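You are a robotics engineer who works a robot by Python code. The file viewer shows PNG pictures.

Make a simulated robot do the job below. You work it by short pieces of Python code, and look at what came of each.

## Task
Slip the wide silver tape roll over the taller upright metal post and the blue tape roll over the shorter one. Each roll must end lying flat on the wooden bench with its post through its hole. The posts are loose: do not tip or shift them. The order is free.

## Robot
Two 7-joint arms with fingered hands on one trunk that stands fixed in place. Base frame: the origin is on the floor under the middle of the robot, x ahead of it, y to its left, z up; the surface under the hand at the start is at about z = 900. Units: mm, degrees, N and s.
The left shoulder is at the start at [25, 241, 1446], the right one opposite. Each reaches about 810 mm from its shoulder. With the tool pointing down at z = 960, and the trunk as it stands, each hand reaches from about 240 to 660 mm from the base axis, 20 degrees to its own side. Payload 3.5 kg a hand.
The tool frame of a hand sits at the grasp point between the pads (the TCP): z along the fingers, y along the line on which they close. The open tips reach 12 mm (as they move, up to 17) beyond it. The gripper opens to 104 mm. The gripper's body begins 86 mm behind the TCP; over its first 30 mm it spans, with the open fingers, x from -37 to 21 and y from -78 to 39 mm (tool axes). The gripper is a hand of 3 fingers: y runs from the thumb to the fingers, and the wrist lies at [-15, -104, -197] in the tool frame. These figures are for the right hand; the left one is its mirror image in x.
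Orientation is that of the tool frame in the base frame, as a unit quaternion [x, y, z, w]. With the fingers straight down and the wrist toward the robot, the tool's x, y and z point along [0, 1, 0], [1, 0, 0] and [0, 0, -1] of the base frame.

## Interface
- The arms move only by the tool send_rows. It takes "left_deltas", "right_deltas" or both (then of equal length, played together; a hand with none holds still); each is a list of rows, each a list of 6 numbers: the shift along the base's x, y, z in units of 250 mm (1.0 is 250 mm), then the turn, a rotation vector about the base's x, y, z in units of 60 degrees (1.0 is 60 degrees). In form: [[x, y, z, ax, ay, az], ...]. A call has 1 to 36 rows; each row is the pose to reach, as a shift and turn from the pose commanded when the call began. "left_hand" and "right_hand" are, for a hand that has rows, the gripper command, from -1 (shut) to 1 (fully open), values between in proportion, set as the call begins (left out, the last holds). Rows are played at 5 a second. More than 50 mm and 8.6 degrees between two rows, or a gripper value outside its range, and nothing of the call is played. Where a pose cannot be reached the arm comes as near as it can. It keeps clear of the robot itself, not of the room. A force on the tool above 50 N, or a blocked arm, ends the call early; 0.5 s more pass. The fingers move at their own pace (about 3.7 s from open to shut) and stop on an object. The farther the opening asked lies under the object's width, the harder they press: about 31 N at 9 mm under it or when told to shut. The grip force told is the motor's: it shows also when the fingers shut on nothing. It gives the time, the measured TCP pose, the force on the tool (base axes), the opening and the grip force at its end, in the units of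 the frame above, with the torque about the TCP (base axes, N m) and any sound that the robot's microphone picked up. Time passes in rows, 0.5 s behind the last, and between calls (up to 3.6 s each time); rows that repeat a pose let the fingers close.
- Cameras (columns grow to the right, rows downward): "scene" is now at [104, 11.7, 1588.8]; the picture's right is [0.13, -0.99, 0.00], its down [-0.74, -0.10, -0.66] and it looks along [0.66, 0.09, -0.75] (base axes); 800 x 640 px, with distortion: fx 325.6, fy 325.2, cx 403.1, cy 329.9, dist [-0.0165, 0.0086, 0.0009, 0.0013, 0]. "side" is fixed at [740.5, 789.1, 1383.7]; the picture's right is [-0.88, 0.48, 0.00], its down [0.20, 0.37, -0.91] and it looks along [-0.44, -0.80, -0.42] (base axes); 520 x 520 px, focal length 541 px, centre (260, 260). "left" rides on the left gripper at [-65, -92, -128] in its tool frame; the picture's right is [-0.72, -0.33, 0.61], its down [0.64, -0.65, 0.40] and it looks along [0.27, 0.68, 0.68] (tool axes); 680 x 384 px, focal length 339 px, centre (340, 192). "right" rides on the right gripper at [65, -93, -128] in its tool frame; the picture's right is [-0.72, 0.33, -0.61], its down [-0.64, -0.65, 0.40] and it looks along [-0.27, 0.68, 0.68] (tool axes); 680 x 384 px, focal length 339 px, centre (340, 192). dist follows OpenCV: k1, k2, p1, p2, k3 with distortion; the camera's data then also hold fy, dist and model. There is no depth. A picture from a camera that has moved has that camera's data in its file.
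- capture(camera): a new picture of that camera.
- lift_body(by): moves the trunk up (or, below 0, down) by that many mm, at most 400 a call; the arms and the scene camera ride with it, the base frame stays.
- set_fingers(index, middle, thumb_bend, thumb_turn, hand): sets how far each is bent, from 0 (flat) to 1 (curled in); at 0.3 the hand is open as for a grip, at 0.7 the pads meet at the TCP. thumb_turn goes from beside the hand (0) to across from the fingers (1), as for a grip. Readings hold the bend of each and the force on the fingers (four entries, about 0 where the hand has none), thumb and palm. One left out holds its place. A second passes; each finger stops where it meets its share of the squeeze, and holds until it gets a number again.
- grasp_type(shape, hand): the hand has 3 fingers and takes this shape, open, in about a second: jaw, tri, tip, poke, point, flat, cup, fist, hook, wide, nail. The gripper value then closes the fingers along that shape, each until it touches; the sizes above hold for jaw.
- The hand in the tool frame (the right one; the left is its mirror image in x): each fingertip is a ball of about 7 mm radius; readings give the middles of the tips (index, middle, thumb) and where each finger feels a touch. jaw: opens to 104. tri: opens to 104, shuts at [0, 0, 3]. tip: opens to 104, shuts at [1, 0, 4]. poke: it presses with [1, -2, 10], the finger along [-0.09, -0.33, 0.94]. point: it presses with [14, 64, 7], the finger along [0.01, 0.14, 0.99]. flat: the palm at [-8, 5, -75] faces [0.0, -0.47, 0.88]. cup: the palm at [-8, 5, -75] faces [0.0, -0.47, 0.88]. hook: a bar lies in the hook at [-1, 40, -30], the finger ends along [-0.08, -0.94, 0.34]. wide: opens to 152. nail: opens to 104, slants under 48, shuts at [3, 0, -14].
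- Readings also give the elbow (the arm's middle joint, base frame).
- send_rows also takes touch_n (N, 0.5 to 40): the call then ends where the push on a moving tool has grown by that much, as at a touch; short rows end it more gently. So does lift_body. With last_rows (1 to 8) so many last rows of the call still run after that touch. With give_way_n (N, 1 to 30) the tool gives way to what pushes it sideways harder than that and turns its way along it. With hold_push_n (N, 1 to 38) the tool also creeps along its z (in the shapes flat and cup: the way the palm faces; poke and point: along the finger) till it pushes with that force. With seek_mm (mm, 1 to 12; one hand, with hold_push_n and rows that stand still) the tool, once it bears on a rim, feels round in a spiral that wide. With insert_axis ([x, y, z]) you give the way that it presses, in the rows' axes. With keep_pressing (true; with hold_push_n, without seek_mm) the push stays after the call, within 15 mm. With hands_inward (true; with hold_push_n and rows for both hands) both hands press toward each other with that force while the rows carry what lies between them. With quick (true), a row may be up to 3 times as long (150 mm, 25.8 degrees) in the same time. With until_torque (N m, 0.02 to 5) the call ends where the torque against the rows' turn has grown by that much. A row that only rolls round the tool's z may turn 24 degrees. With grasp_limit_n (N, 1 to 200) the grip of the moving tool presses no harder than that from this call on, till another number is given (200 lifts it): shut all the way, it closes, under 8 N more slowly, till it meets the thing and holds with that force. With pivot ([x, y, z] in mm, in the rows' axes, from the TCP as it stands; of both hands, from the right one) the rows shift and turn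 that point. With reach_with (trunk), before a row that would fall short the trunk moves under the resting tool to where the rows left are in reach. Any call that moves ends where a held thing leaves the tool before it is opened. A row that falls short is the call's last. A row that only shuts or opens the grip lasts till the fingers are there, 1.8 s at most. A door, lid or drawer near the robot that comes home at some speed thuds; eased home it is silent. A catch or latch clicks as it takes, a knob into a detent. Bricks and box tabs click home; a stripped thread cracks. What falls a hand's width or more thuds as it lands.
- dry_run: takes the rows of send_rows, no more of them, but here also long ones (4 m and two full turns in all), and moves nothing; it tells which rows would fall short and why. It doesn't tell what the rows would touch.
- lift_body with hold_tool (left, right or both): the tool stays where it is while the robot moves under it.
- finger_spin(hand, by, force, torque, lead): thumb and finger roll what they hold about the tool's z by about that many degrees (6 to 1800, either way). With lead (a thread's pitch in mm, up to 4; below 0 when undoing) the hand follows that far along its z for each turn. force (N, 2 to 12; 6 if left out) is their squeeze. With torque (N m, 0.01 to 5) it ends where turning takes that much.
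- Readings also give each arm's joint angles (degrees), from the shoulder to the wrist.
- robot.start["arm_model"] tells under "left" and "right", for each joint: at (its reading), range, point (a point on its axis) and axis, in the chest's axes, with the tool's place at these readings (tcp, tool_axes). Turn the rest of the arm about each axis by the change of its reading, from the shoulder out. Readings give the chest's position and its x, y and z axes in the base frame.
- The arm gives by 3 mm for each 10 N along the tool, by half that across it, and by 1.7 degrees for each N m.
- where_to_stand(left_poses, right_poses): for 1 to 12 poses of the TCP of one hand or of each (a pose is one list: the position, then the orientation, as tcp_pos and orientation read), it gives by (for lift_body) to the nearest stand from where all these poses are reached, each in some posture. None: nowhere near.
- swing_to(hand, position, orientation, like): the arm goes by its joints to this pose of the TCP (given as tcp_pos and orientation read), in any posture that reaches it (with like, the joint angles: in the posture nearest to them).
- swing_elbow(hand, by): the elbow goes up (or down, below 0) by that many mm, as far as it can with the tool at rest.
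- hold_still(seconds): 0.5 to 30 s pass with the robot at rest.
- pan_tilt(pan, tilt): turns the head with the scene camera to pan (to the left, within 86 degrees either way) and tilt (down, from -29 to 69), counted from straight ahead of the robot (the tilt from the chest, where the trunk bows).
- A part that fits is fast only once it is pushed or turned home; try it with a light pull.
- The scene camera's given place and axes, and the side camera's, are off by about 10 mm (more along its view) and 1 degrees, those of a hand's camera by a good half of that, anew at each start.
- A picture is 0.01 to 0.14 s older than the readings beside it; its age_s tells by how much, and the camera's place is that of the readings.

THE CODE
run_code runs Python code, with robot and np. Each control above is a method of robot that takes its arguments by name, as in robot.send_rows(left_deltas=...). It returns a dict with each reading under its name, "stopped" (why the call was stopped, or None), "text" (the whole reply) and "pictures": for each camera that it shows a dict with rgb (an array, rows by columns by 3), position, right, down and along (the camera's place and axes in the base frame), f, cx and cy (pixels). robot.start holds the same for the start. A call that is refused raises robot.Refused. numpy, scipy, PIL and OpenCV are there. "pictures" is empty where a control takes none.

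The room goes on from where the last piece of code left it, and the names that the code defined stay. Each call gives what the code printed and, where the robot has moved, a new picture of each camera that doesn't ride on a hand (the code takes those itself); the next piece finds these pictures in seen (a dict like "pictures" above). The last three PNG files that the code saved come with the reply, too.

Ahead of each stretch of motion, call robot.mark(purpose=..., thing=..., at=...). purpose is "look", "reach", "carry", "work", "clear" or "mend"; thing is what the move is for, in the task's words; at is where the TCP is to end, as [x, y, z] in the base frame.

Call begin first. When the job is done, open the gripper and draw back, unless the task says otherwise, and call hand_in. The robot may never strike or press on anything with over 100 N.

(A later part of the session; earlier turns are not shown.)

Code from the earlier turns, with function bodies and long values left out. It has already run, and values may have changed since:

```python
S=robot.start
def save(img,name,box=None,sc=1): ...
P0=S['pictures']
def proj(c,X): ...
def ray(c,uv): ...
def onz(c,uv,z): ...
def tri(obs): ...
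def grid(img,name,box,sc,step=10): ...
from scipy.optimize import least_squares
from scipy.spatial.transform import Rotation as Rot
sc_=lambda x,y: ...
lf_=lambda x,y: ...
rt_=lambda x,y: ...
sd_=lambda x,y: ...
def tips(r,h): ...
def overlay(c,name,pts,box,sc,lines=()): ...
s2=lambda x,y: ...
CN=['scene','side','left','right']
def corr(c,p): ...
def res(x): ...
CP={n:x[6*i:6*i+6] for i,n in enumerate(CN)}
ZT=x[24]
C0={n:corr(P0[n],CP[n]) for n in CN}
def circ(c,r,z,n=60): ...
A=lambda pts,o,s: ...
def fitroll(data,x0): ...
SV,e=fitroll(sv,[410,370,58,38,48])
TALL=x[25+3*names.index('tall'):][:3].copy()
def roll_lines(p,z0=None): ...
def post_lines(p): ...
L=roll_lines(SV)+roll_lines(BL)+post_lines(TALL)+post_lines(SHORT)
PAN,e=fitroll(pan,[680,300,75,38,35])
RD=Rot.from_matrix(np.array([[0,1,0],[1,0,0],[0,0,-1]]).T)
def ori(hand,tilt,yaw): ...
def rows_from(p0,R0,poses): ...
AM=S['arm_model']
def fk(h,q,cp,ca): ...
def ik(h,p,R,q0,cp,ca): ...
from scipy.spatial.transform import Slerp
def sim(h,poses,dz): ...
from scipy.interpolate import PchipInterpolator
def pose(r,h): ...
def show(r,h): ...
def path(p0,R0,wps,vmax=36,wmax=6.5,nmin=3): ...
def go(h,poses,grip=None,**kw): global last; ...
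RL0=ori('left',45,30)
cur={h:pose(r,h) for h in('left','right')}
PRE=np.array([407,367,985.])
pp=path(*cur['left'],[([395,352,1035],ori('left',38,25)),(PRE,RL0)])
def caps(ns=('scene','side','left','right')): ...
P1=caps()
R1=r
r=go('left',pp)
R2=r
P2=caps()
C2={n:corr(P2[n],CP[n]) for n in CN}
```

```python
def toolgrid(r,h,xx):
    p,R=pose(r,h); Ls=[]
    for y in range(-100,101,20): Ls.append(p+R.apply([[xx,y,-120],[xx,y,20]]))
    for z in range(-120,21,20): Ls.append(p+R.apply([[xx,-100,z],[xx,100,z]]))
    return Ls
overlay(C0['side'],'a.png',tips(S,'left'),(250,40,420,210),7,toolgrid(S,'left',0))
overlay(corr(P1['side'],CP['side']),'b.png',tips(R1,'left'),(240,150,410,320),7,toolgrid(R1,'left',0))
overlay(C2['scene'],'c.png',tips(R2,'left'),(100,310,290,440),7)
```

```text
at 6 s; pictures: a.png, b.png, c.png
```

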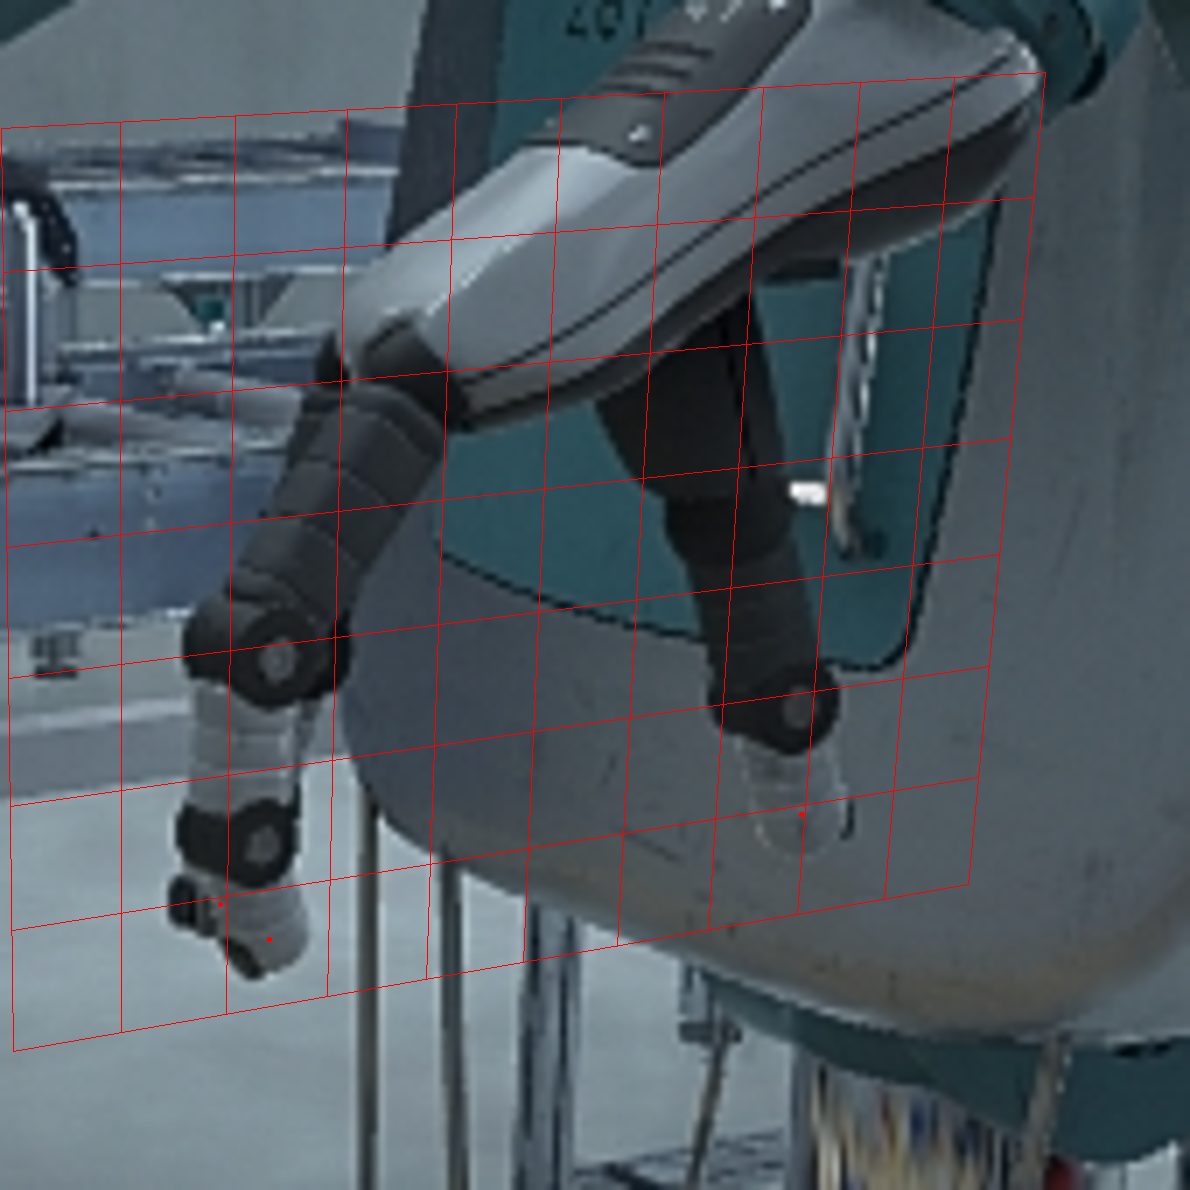

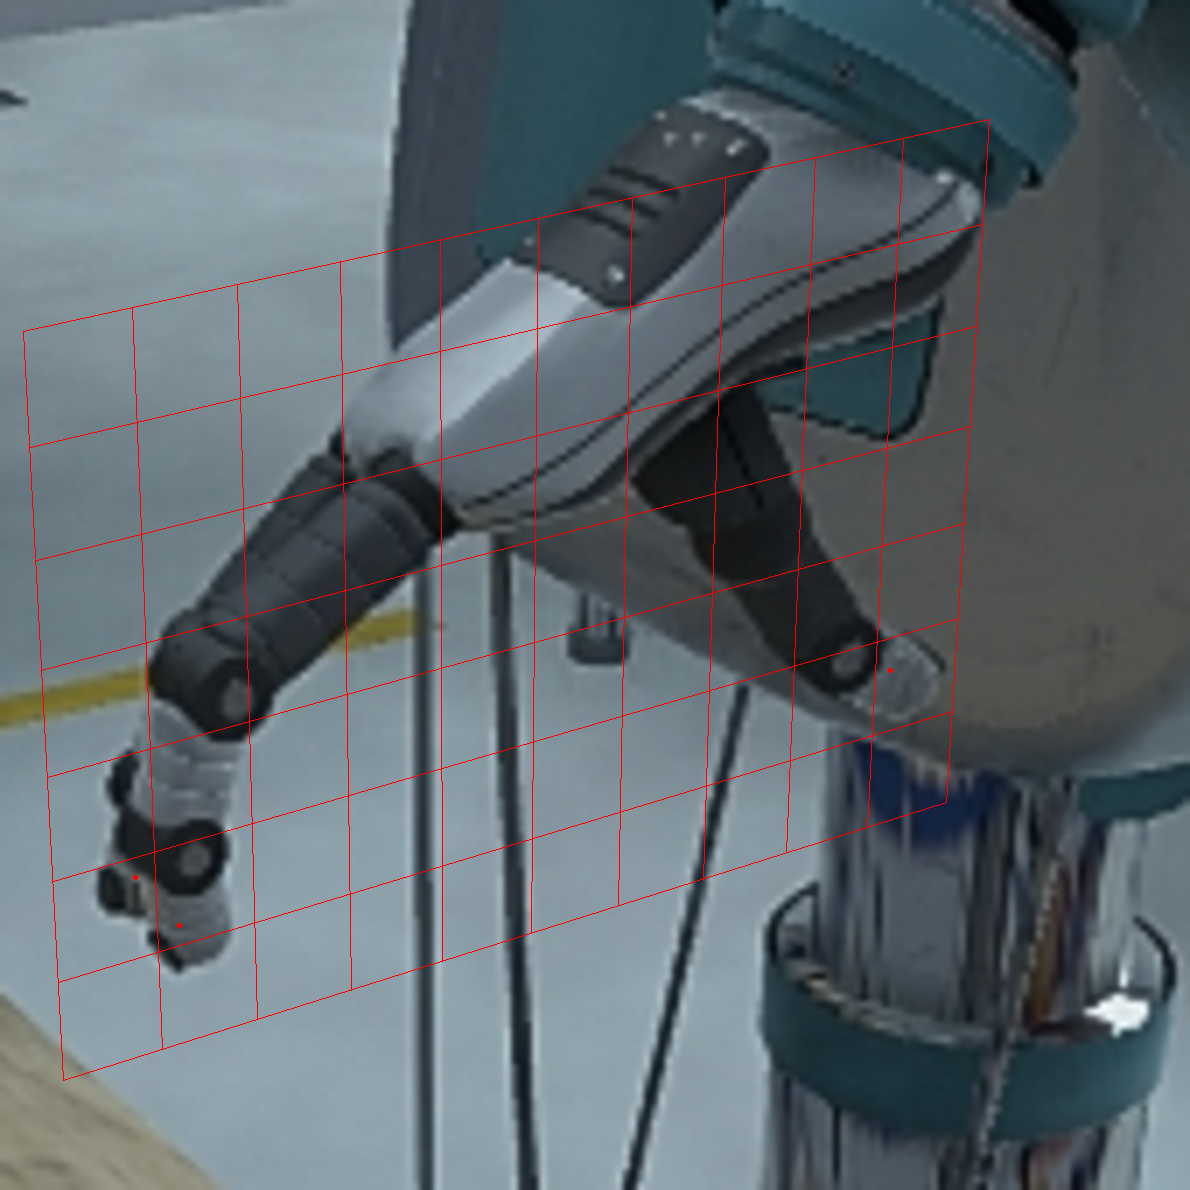

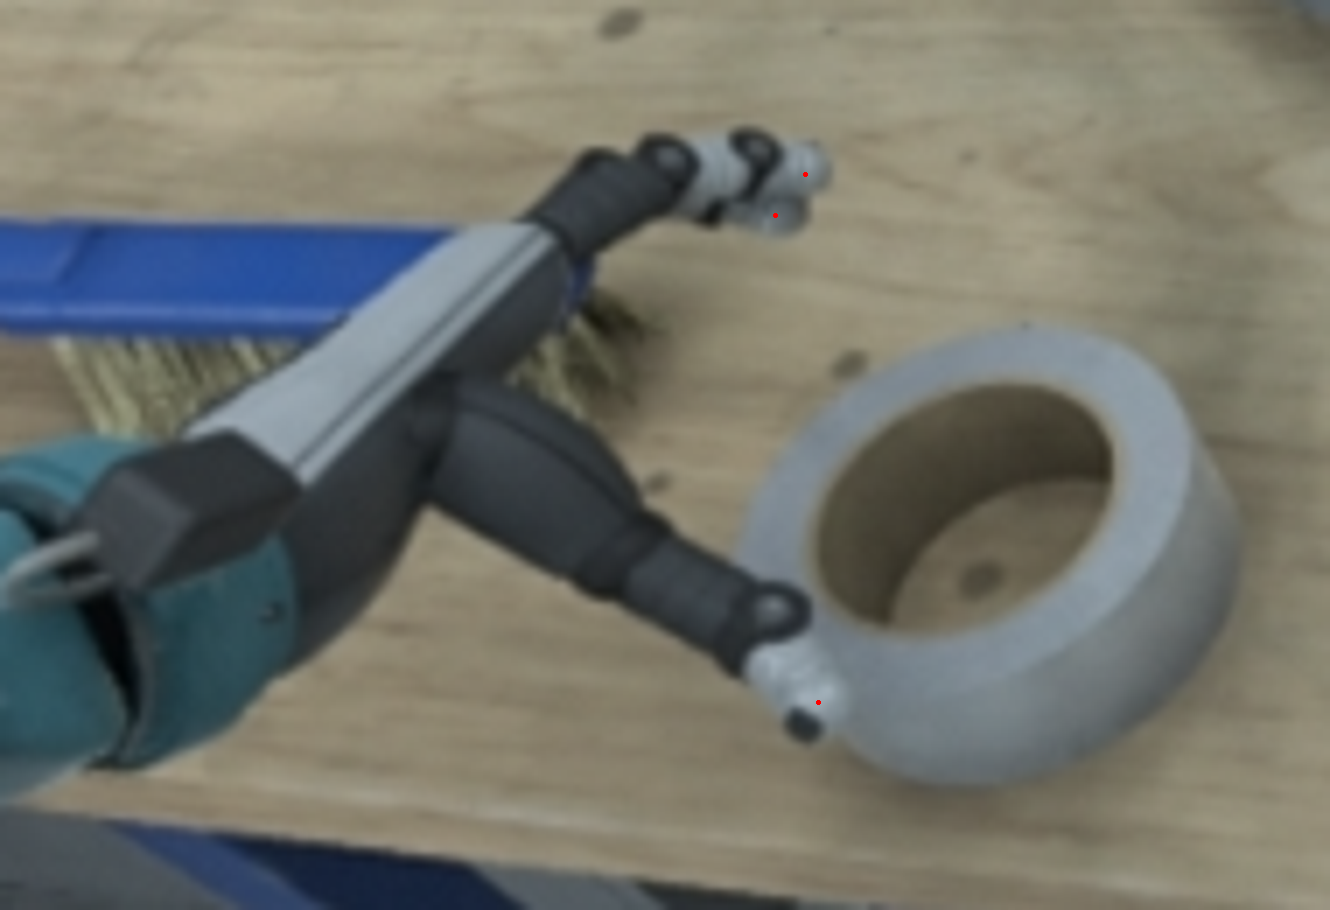

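```python
def intool(c,r,h):
    p,R=pose(r,h); o=dict(c); o['position']=R.inv().apply(c['position']-p)
    for k in('right','down','along'): o[k]=R.inv().apply(c[k])
    return o
ca=intool(corr(P1['side'],CP['side']),R1,'left'); cb=intool(C2['side'],R2,'left'); cc=intool(C2['scene'],R2,'left'); cd=intool(C2['left'],R2,'left')
a_=lambda x,y:(240+x/7,150+y/7); b_=lambda x,y:(200+x/3.5,200+y/3.5); c_=lambda x,y:(100+x/7,310+y/7); d_=lambda x,y:(x/2.2,y/2.2)
for n,o in {'mtip':[(ca,a_(188,925)),(cb,b_(395,768)),(cd,d_(603,343))],'mDIP':[(ca,a_(172,850)),(cb,b_(425,757))],'mPIP':[(ca,a_(210,685)),(cb,b_(505,705))],'mMCP':[(ca,a_(400,490)),(cb,b_(610,605))],
 'iDIP':[(cb,b_(393,690)),(cc,c_(755,165))],'iPIP':[(cb,b_(470,630)),(cc,c_(668,175))],'iMCP':[(cb,b_(565,530)),(cc,c_(555,235))],
 'tIP':[(ca,a_(830,655)),(cc,c_(765,628))],'tMCP':[(ca,a_(750,545)),(cc,c_(622,555)),(cd,d_(595,715))],'tbase':[(ca,a_(675,410)),(cc,c_(455,435)),(cd,d_(420,490))]}.items():
    X,e=tri(o); print(n,X.round(1),e)
```

```text
mtip [ 13.   84.1 -13.3] [array([-2.3, -0.5]), array([ 0.7, -0.7]), array([0.2, 4.1])]
mDIP [ 13.6  84.6 -26.6] [array([-0.5,  0.7]), array([ 0.8, -0.7])]
mPIP [ 13.1  75.5 -55.4] [array([-0.3,  0.4]), array([ 0.5, -0.4])]
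mMCP [ 12.4  37.5 -80.8] [array([-0.7,  1.3]), array([ 1.3, -1. ])]
iDIP [ -7.   80.3 -27.2] [array([-0.1, -0. ]), array([-0.1,  0. ])]
iPIP [ -9.   64.8 -50.5] [array([-1.9, -0.2]), array([-1.1,  0.6])]
iMCP [-13.   31.6 -76.3] [array([-1.9, -0.1]), array([-1.3,  0.6])]
tIP [  5.2 -61.8 -23.9] [array([-1.5, -0. ]), array([-0.3,  1.2])]
tMCP [  7.3 -41.6 -51.9] [array([-0.6, -0.1]), array([0.1, 0.1]), array([-1.1,  2.3])]
tbase [  3.5 -19.7 -84.2] [array([-5.1, -1.9]), array([1.8, 1.7]), array([-9. , 12.9])]
at 6 s; pictures: none, as the robot has not moved
```

```python
def gori(h,tilt,yaw,phi,rho):
    s=1 if h=='right' else -1
    # rho lowers the thumb side; phi turns the tool so that the tip-to-tip chord is level
    return Rot.from_euler('z',yaw,degrees=True)*Rot.from_euler('y',-rho,degrees=True)*Rot.from_euler('x',s*tilt,degrees=True)*RD*Rot.from_euler('x',phi,degrees=True)
HM={'itip':([-5.8,82.8,-14],7),'iDIP':([-7,81,-27],7.5),'iPIP':([-9,68,-52],8.5),'iMCP':([-11,33,-78],11),
'mtip':([11.2,83.1,-14.6],7),'mDIP':([12.5,83,-27],7.5),'mPIP':([14,72,-54],8.5),'mprox':([15,54,-67],10),'mMCP':([16,35,-80],11),
'ttip':([0,-44,6.4],7.5),'tIP':([1,-43,-15.5],8.5),'tMCP':([2,-36,-47],10),'tbase':([0,-24,-75],15),'palmlo':([20,10,-90],12),'palmlo2':([26,-40,-115],12),'palmhi':([-11,10,-88],12)}
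def report(h,p,R,c,z0):
    for k,(v,rad) in HM.items():
        v=np.array(v,float)*([1,1,1] if h=='left' else [-1,1,1]); X=p+R.apply(v); d=X[:2]-c[:2]
        dp=np.hypot(np.linalg.norm(X[:2]-PAN[:2])-PAN[2],X[2]-ZT-PAN[4])-rad
        print(f'{k:8s} radial gap {np.linalg.norm(d)-rad:6.1f} az {np.degrees(np.arctan2(d[1],d[0])):6.1f} h {X[2]-z0:5.1f} pan {dp:5.1f}',X.round())
def grasp_pos(h,R,c,rad,hgt,az,clear):
    F=np.array([2.7 if h=='left' else -2.7,83,-14.3]); a=np.radians(az)
    return np.array([c[0]+(rad+7+clear)*np.cos(a),c[1]+(rad+7+clear)*np.sin(a),ZT+hgt])-R.apply(F)
RLg=gori('left',50,30,9,3); PLg=grasp_pos('left',RLg,SV,57.5,28,33,3)
print(PLg); report('left',PLg,RLg,SV,ZT)
Z=Rot.from_euler('z',-15,degrees=True)
pl=np.r_[TALL[:2],0]+Z.apply(PLg-np.r_[SV[:2]+[2.5,1.6],0]); print(pl); report('left',pl,Z*RLg,TALL,ZT)
pp=path(*cur['left'],[(PLg+[2,2,30],RLg),(PLg,RLg)],vmax=14,wmax=5)
for p,R in pp: 
    X=p+R.apply(np.array(R2['left_fingertips'])); print(p.round(),(np.linalg.norm(X[:,:2]-SV[:2],axis=1)-64.5).round(1),(X[:,2]-ZT).round())
d=robot.dry_run(left_deltas=rows_from(*cur['left'],pp))['text'];print(d)
```

```text
[396.28662209 352.00792355 926.30700885]
itip     radial gap   59.9 az   28.2 h  34.3 pan 135.4 [470. 391. 936.]
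iDIP     radial gap   59.5 az   36.1 h  43.7 pan 142.2 [465. 399. 945.]
iPIP     radial gap   54.0 az   54.9 h  61.9 pan 163.6 [447. 411. 963.]
iMCP     radial gap   44.0 az   92.8 h  81.8 pan 200.8 [409. 415. 983.]
mtip     radial gap   61.5 az   37.7 h  21.7 pan 145.0 [465. 402. 923.]
mDIP     radial gap   64.5 az   45.7 h  28.7 pan 151.2 [462. 411. 930.]
mPIP     radial gap   66.3 az   64.3 h  45.4 pan 172.7 [444. 427. 947.]
mprox    radial gap   61.3 az   80.2 h  53.8 pan 191.0 [423. 430. 955.]
mMCP     radial gap   62.3 az   97.2 h  62.4 pan 210.8 [402. 432. 964.]
ttip     radial gap   53.7 az -151.3 h  23.0 pan 233.4 [358. 330. 924.]
tIP      radial gap   51.8 az -167.8 h  36.2 pan 238.4 [352. 347. 938.]
tMCP     radial gap   52.8 az  167.9 h  55.3 pan 243.4 [350. 373. 957.]
tbase    radial gap   53.2 az  147.4 h  74.3 pan 241.4 [354. 396. 976.]
palmlo   radial gap   68.8 az  116.4 h  66.9 pan 234.7 [375. 432. 968.]
palmlo2  radial gap  105.0 az  140.6 h  80.8 pan 287.5 [321. 434. 982.]
palmhi   radial gap   47.3 az  116.6 h  89.4 pan 222.5 [385. 413. 991.]
[588.3910729  157.35053015 926.30700885]
itip     radial gap   56.9 az   13.0 h  34.3 pan  54.3 [670. 176. 936.]
iDIP     radial gap   56.5 az   21.3 h  43.7 pan  44.4 [667. 185. 945.]
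iPIP     radial gap   51.3 az   41.0 h  61.9 pan  33.6 [653. 201. 963.]
iMCP     radial gap   42.6 az   80.6 h  81.8 pan  42.7 [616. 215. 983.]
mtip     radial gap   58.6 az   23.0 h  21.7 pan  46.8 [668. 187. 923.]
mDIP     radial gap   61.6 az   31.2 h  28.7 pan  34.3 [667. 198. 930.]
mPIP     radial gap   63.8 az   50.5 h  45.4 pan  12.6 [654. 218. 947.]
mprox    radial gap   59.3 az   67.0 h  53.8 pan  11.8 [635. 226. 955.]
mMCP     radial gap   61.1 az   84.3 h  62.4 pan  18.4 [615. 233. 964.]
ttip     radial gap   56.7 az -166.1 h  23.0 pan 127.1 [545. 146. 924.]
tIP      radial gap   54.6 az  178.1 h  36.2 pan 111.8 [545. 164. 938.]
tMCP     radial gap   54.9 az  154.8 h  55.3 pan  89.2 [549. 189. 957.]
tbase    radial gap   54.5 az  134.6 h  74.3 pan  67.5 [559. 211. 976.]
palmlo   radial gap   68.6 az  103.5 h  66.9 pan  30.3 [589. 240. 968.]
palmlo2  radial gap  105.9 az  127.0 h  80.8 pan  68.9 [537. 256. 982.]
palmhi   radial gap   47.1 az  104.4 h  89.4 pan  54.1 [593. 219. 991.]
[406. 365. 982.] [17.2 20.3 22.2] [94. 82. 91.]
[403. 360. 974.] [12.  14.5 26.5] [84. 72. 85.]
[399. 355. 963.] [ 6.6  8.5 30.9] [71. 58. 74.]
[398. 353. 950.] [ 4.2  5.9 33.1] [58. 46. 62.]
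[397. 352. 937.] [ 2.8  4.4 34.4] [45. 33. 49.]
[396. 352. 929.] [ 2.4  4.  34.7] [37. 24. 41.]
[396. 352. 926.] [ 2.4  4.  34.7] [34. 22. 38.]
every row is in reach
left fingertips at the last pose, as now bent (base frame): [[470.0, 392.0, 935.0], [465.0, 402.0, 922.0], [315.0, 332.0, 940.0]]
at 6 s; pictures: scene, side
```

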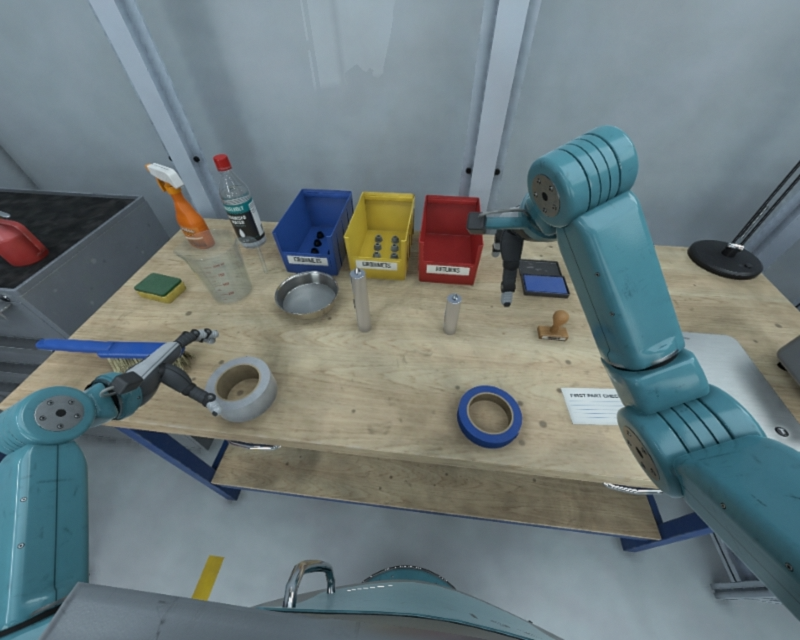

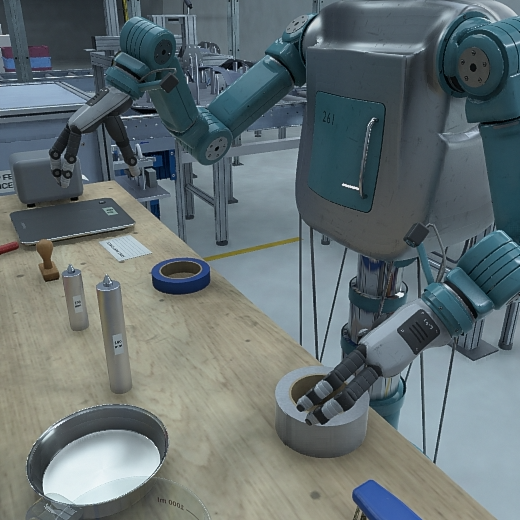

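```python
PLg=grasp_pos('left',RLg,SV,57.5,30,34,3)
robot.mark(purpose='reach',thing='wide silver tape roll',at=[round(float(v)) for v in PLg])
pp=path(*cur['left'],[(PLg+[2,2,30],RLg),(PLg,RLg)],vmax=14,wmax=5)
r=go('left',pp,grasp_limit_n=16); R3=r
def look(h,r,boxs,extra=()):
    Pn=caps(); Cn={n:corr(Pn[n],CP[n]) for n in CN}
    Lx=list(extra)
    overlay(Cn[h],'a.png',tips(r,h),(0,0,680,384),2.2,Lx)
    b=boxs[0]; overlay(Cn['side'],'b.png',tips(r,h),b,1100/max(b[2]-b[0],b[3]-b[1]),Lx)
    b=boxs[1]; overlay(Cn['scene'],'c.png',tips(r,h),b,1100/max(b[2]-b[0],b[3]-b[1]),Lx)
    return Cn
C3=look('left',r,[(250,300,470,520),(130,310,310,450)],L)
```

```text
t 7.4 stopped None
   left_tcp_pos [393.7, 353.1, 928.4]
   left_orientation [0.49, 0.764, -0.251, 0.337]
   left_ft_force [0.4, 0.8, 0.3]
   left_wrist_torque [0.01, -0.01, 0.02]
   left_finger_gap 151.8
   left_gripper_force 0.1
   left_shape wide
   left_bend [0.14, 0.16, 0.0, 1.0]
   left_finger forces [0.2, 0.1, 0.0, 0.0, 0.0, 0.0]
   left_fingertips [[-5.8, 82.8, -14.0], [11.2, 83.1, -14.6], [0.2, -82.5, -14.8]]
   left_joint angles [-10.0, 13.6, 32.9, 104.8, 64.4, -64.9, 8.1]
   left_elbow [-3.0, 324.1, 1026.9]
   left joints allow a turn about the tool's z of [160.0, -170.0]
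   chest position [20.3, -0.3, 1315.9]
at 7 s; pictures: scene, side, a.png, b.png, c.png
```

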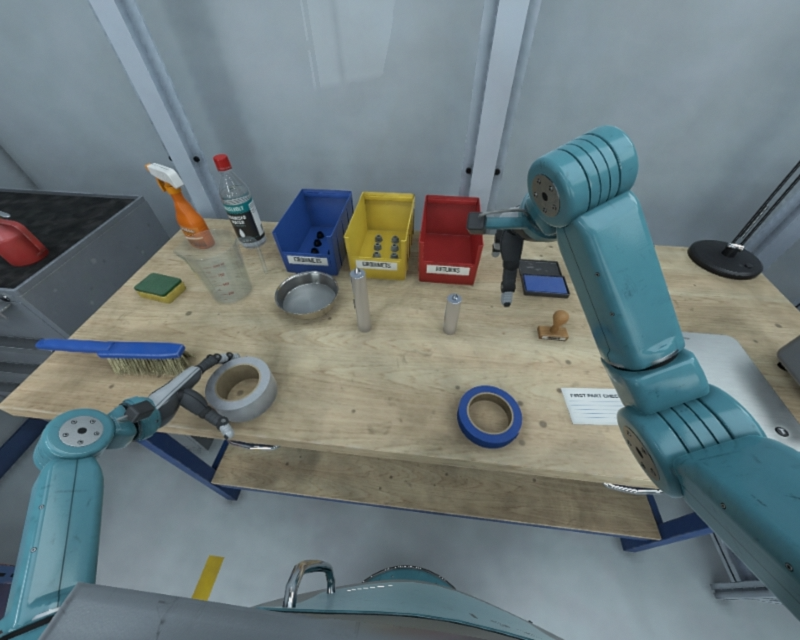

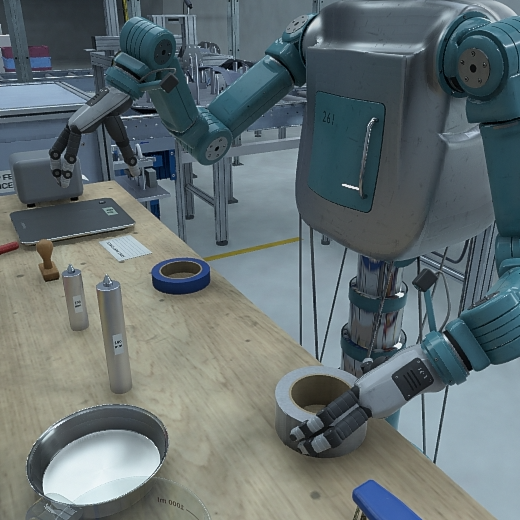

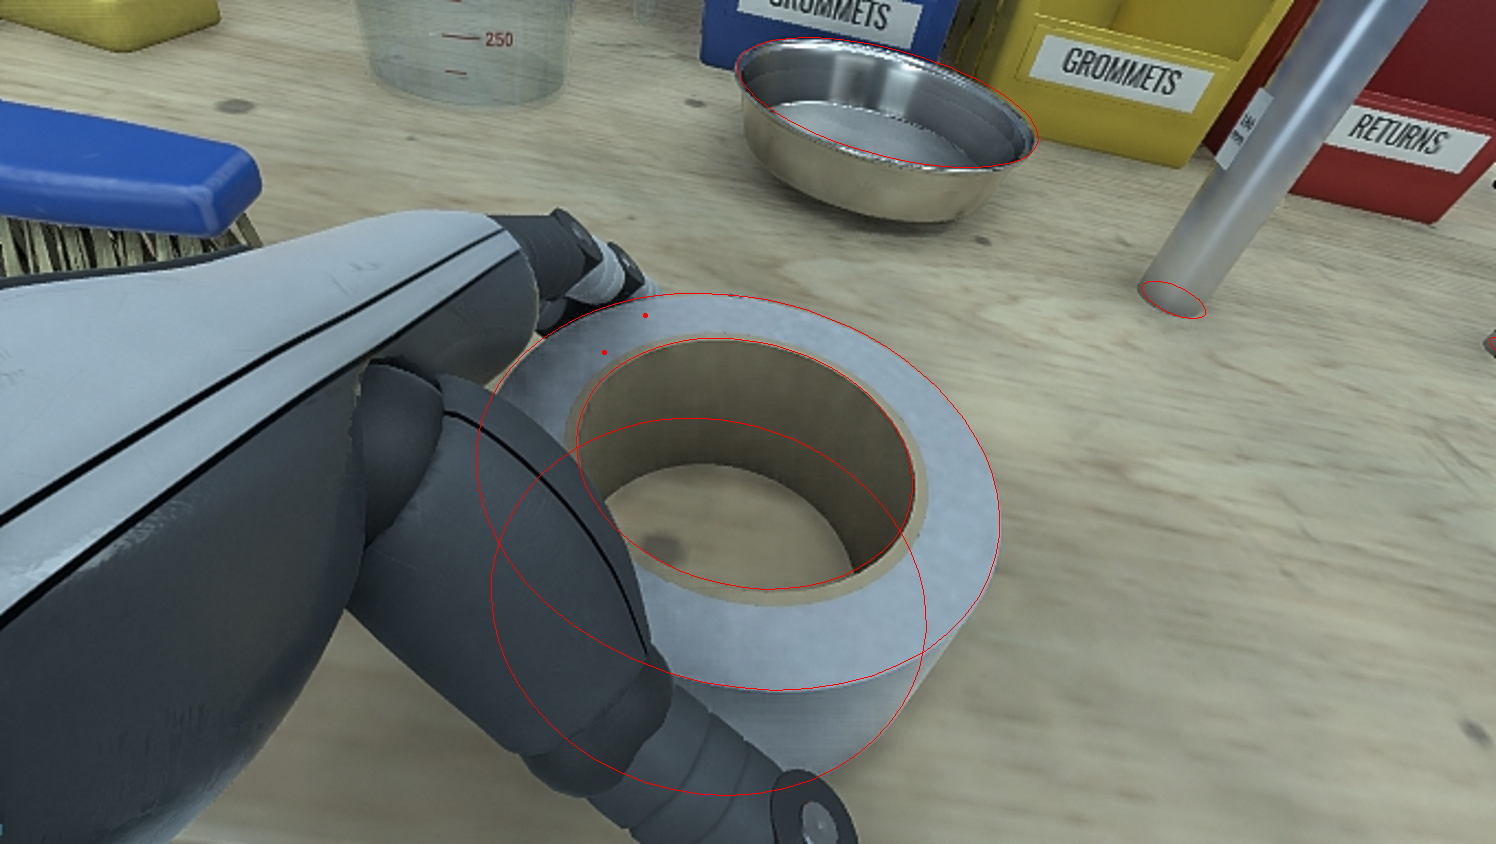

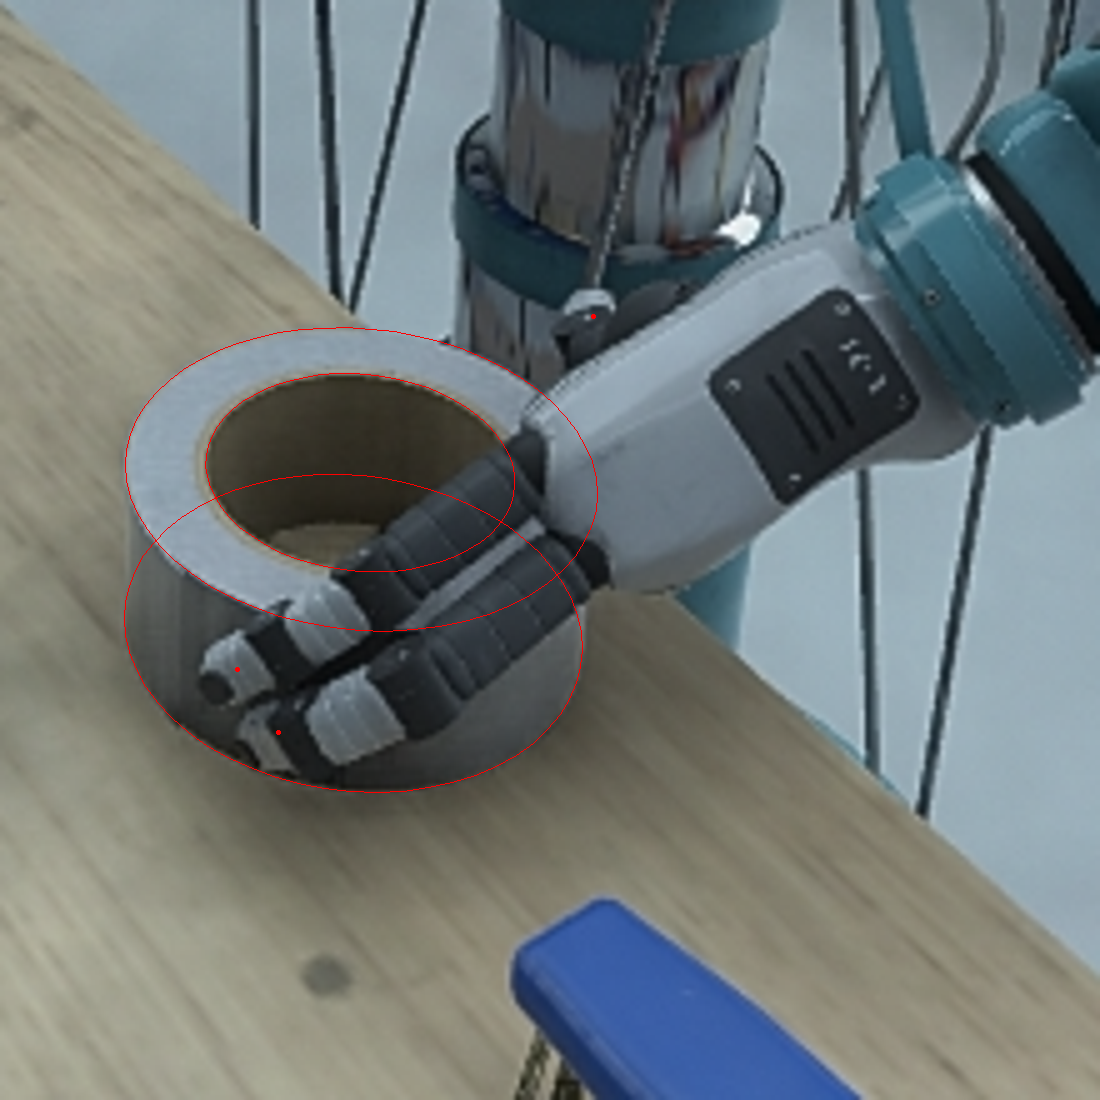

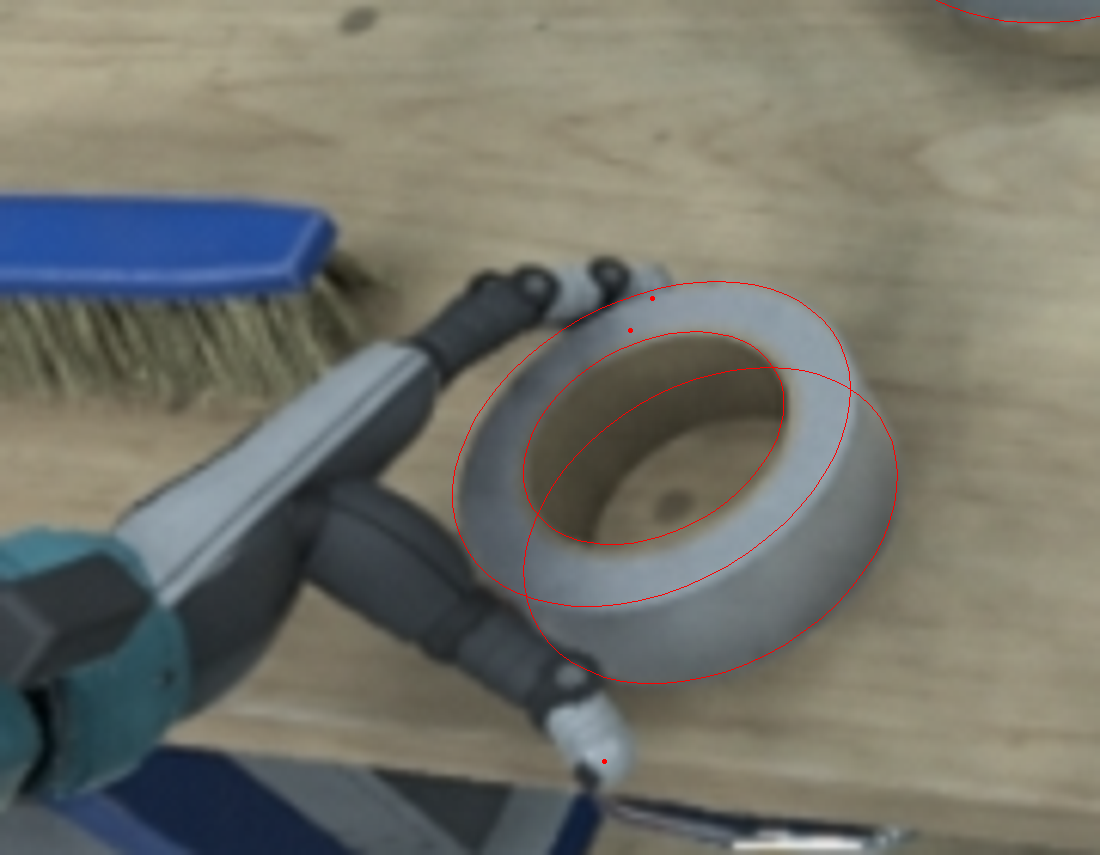

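```python
r=robot.set_fingers(thumb_bend=0.58,hand='left'); show(r,'left'); R4=r
C4=look('left',r,[(250,300,470,520),(130,310,310,450)],L)
```

```text
t 8.7 stopped None
   left_tcp_pos [393.5, 353.1, 928.8]
   left_orientation [0.491, 0.763, -0.251, 0.337]
   left_ft_force [0.5, -0.1, -0.1]
   left_mean force [-0.09, 0.19, 0.3]
   left_wrist_torque [-0.02, 0.01, -0.01]
   left_finger_gap 116.9
   left_gripper_force 0.0
   left_shape fingers
   left_bend [0.14, 0.16, 0.33, 1.0]
   left_finger forces [0.0, 0.0, 0.0, 0.0, 0.4, 0.0]
   left_fingertips [[-5.8, 82.8, -14.0], [11.2, 83.1, -14.6], [15.7, -46.2, 1.4]]
   left_joint angles [-10.0, 13.6, 32.9, 104.9, 64.3, -64.9, 8.2]
   left_elbow [-3.0, 324.1, 1026.9]
   chest position [20.3, -0.4, 1315.9]
at 9 s; pictures: scene, side, a.png, b.png, c.png
```

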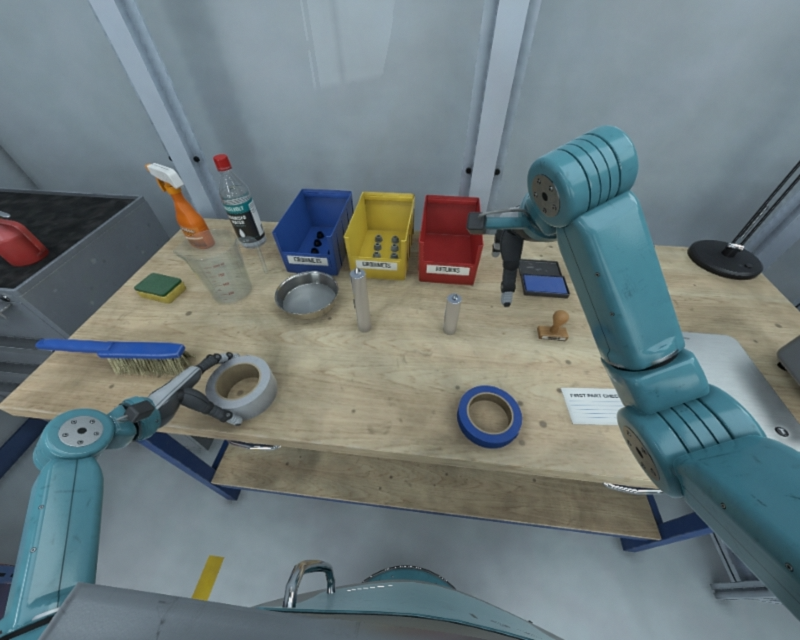

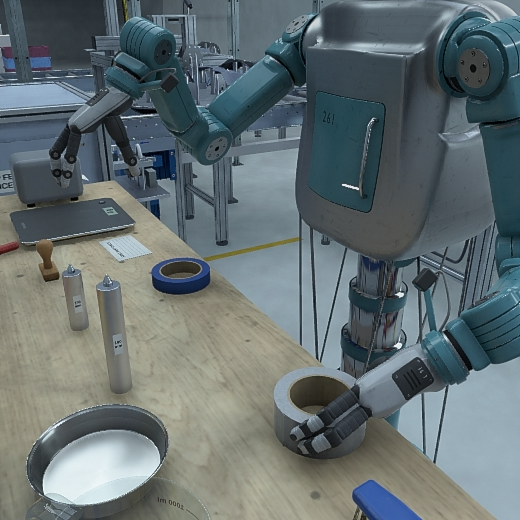

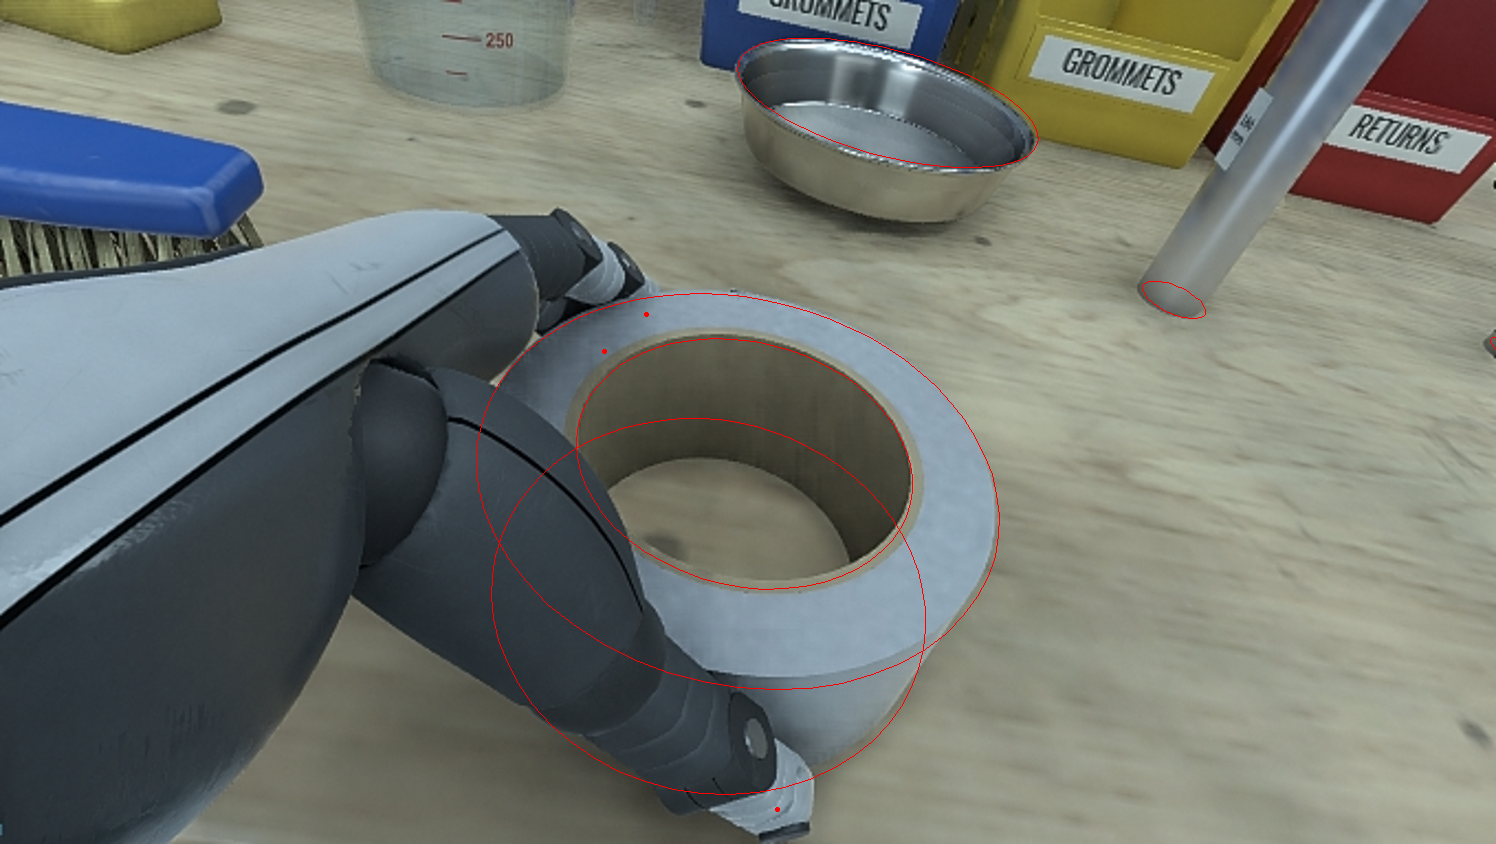

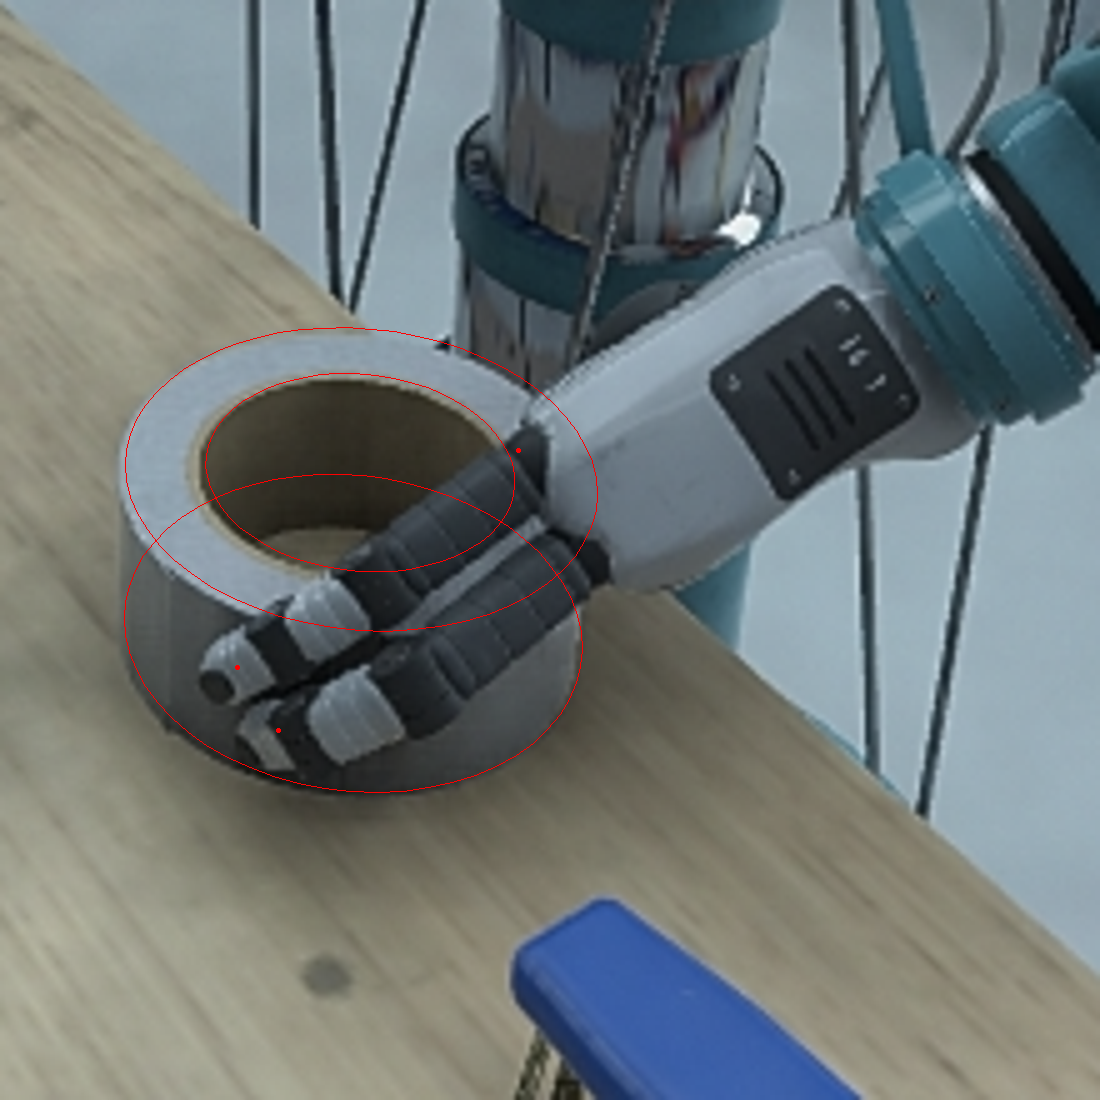

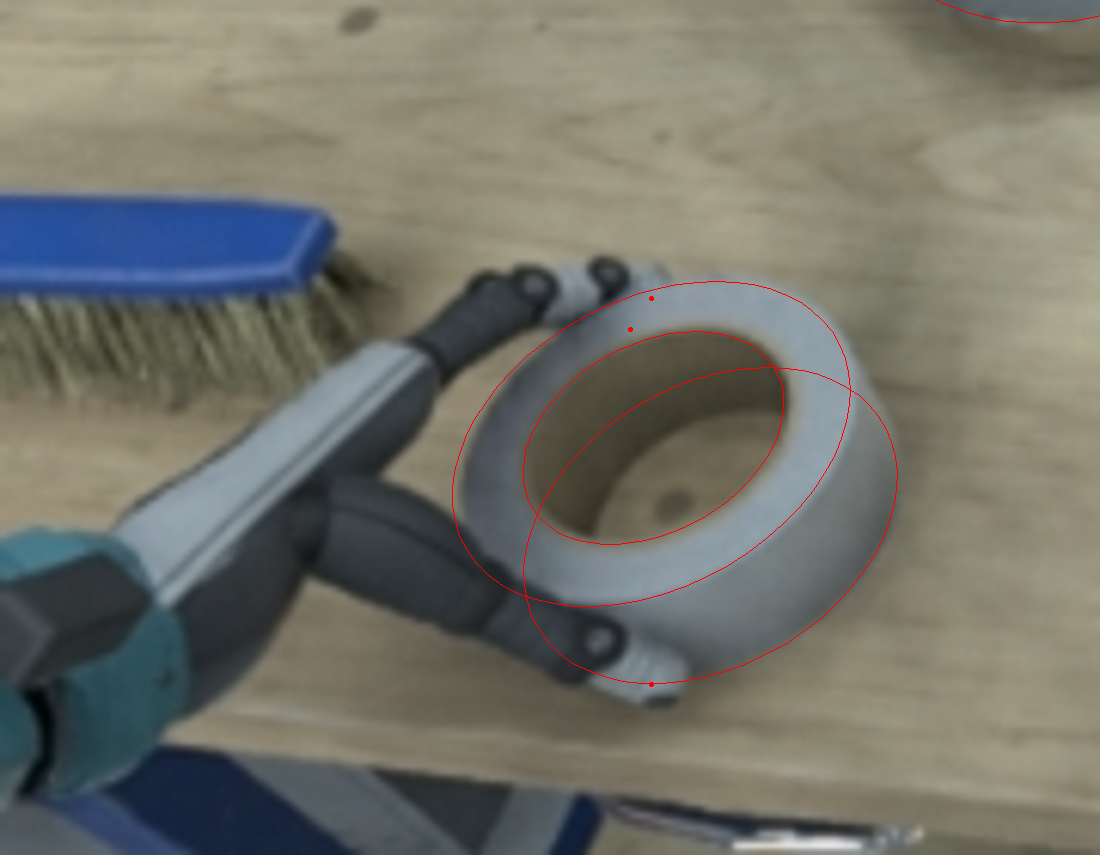

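```python
r=robot.hold_still(seconds=0.8); show(r,'left'); print(tips(r,'left')-[SV[0],SV[1],ZT])
C4=look('left',r,[(250,300,470,520),(130,310,310,450)],L)
```

```text
t 9.5 stopped None
   left_tcp_pos [393.7, 353.2, 928.7]
   left_orientation [0.491, 0.763, -0.251, 0.337]
   left_ft_force [0.6, 0.6, -0.1]
   left_mean force [0.23, -0.08, -0.05]
   left_wrist_torque [0.03, 0.0, -0.01]
   left_finger_gap 119.3
   left_gripper_force 0.0
   left_shape fingers
   left_bend [0.14, 0.16, 0.33, 1.0]
   left_finger forces [0.0, 0.1, 0.0, 0.0, 0.0, 0.0]
   left_fingertips [[-5.8, 82.8, -14.0], [11.2, 83.1, -14.6], [16.0, -49.1, 2.5]]
   left_joint angles [-10.0, 13.6, 32.9, 104.9, 64.3, -64.9, 8.1]
   left_elbow [0.1, 325.5, 1025.5]
   chest position [20.3, -0.4, 1315.9]
[[ 56.43121269  32.67822644  36.47356349]
 [ 51.60636821  43.08753692  23.91103464]
 [-66.6481436  -18.12467888  16.0863894 ]]
at 9 s; pictures: scene, side, a.png, b.png, c.png
```

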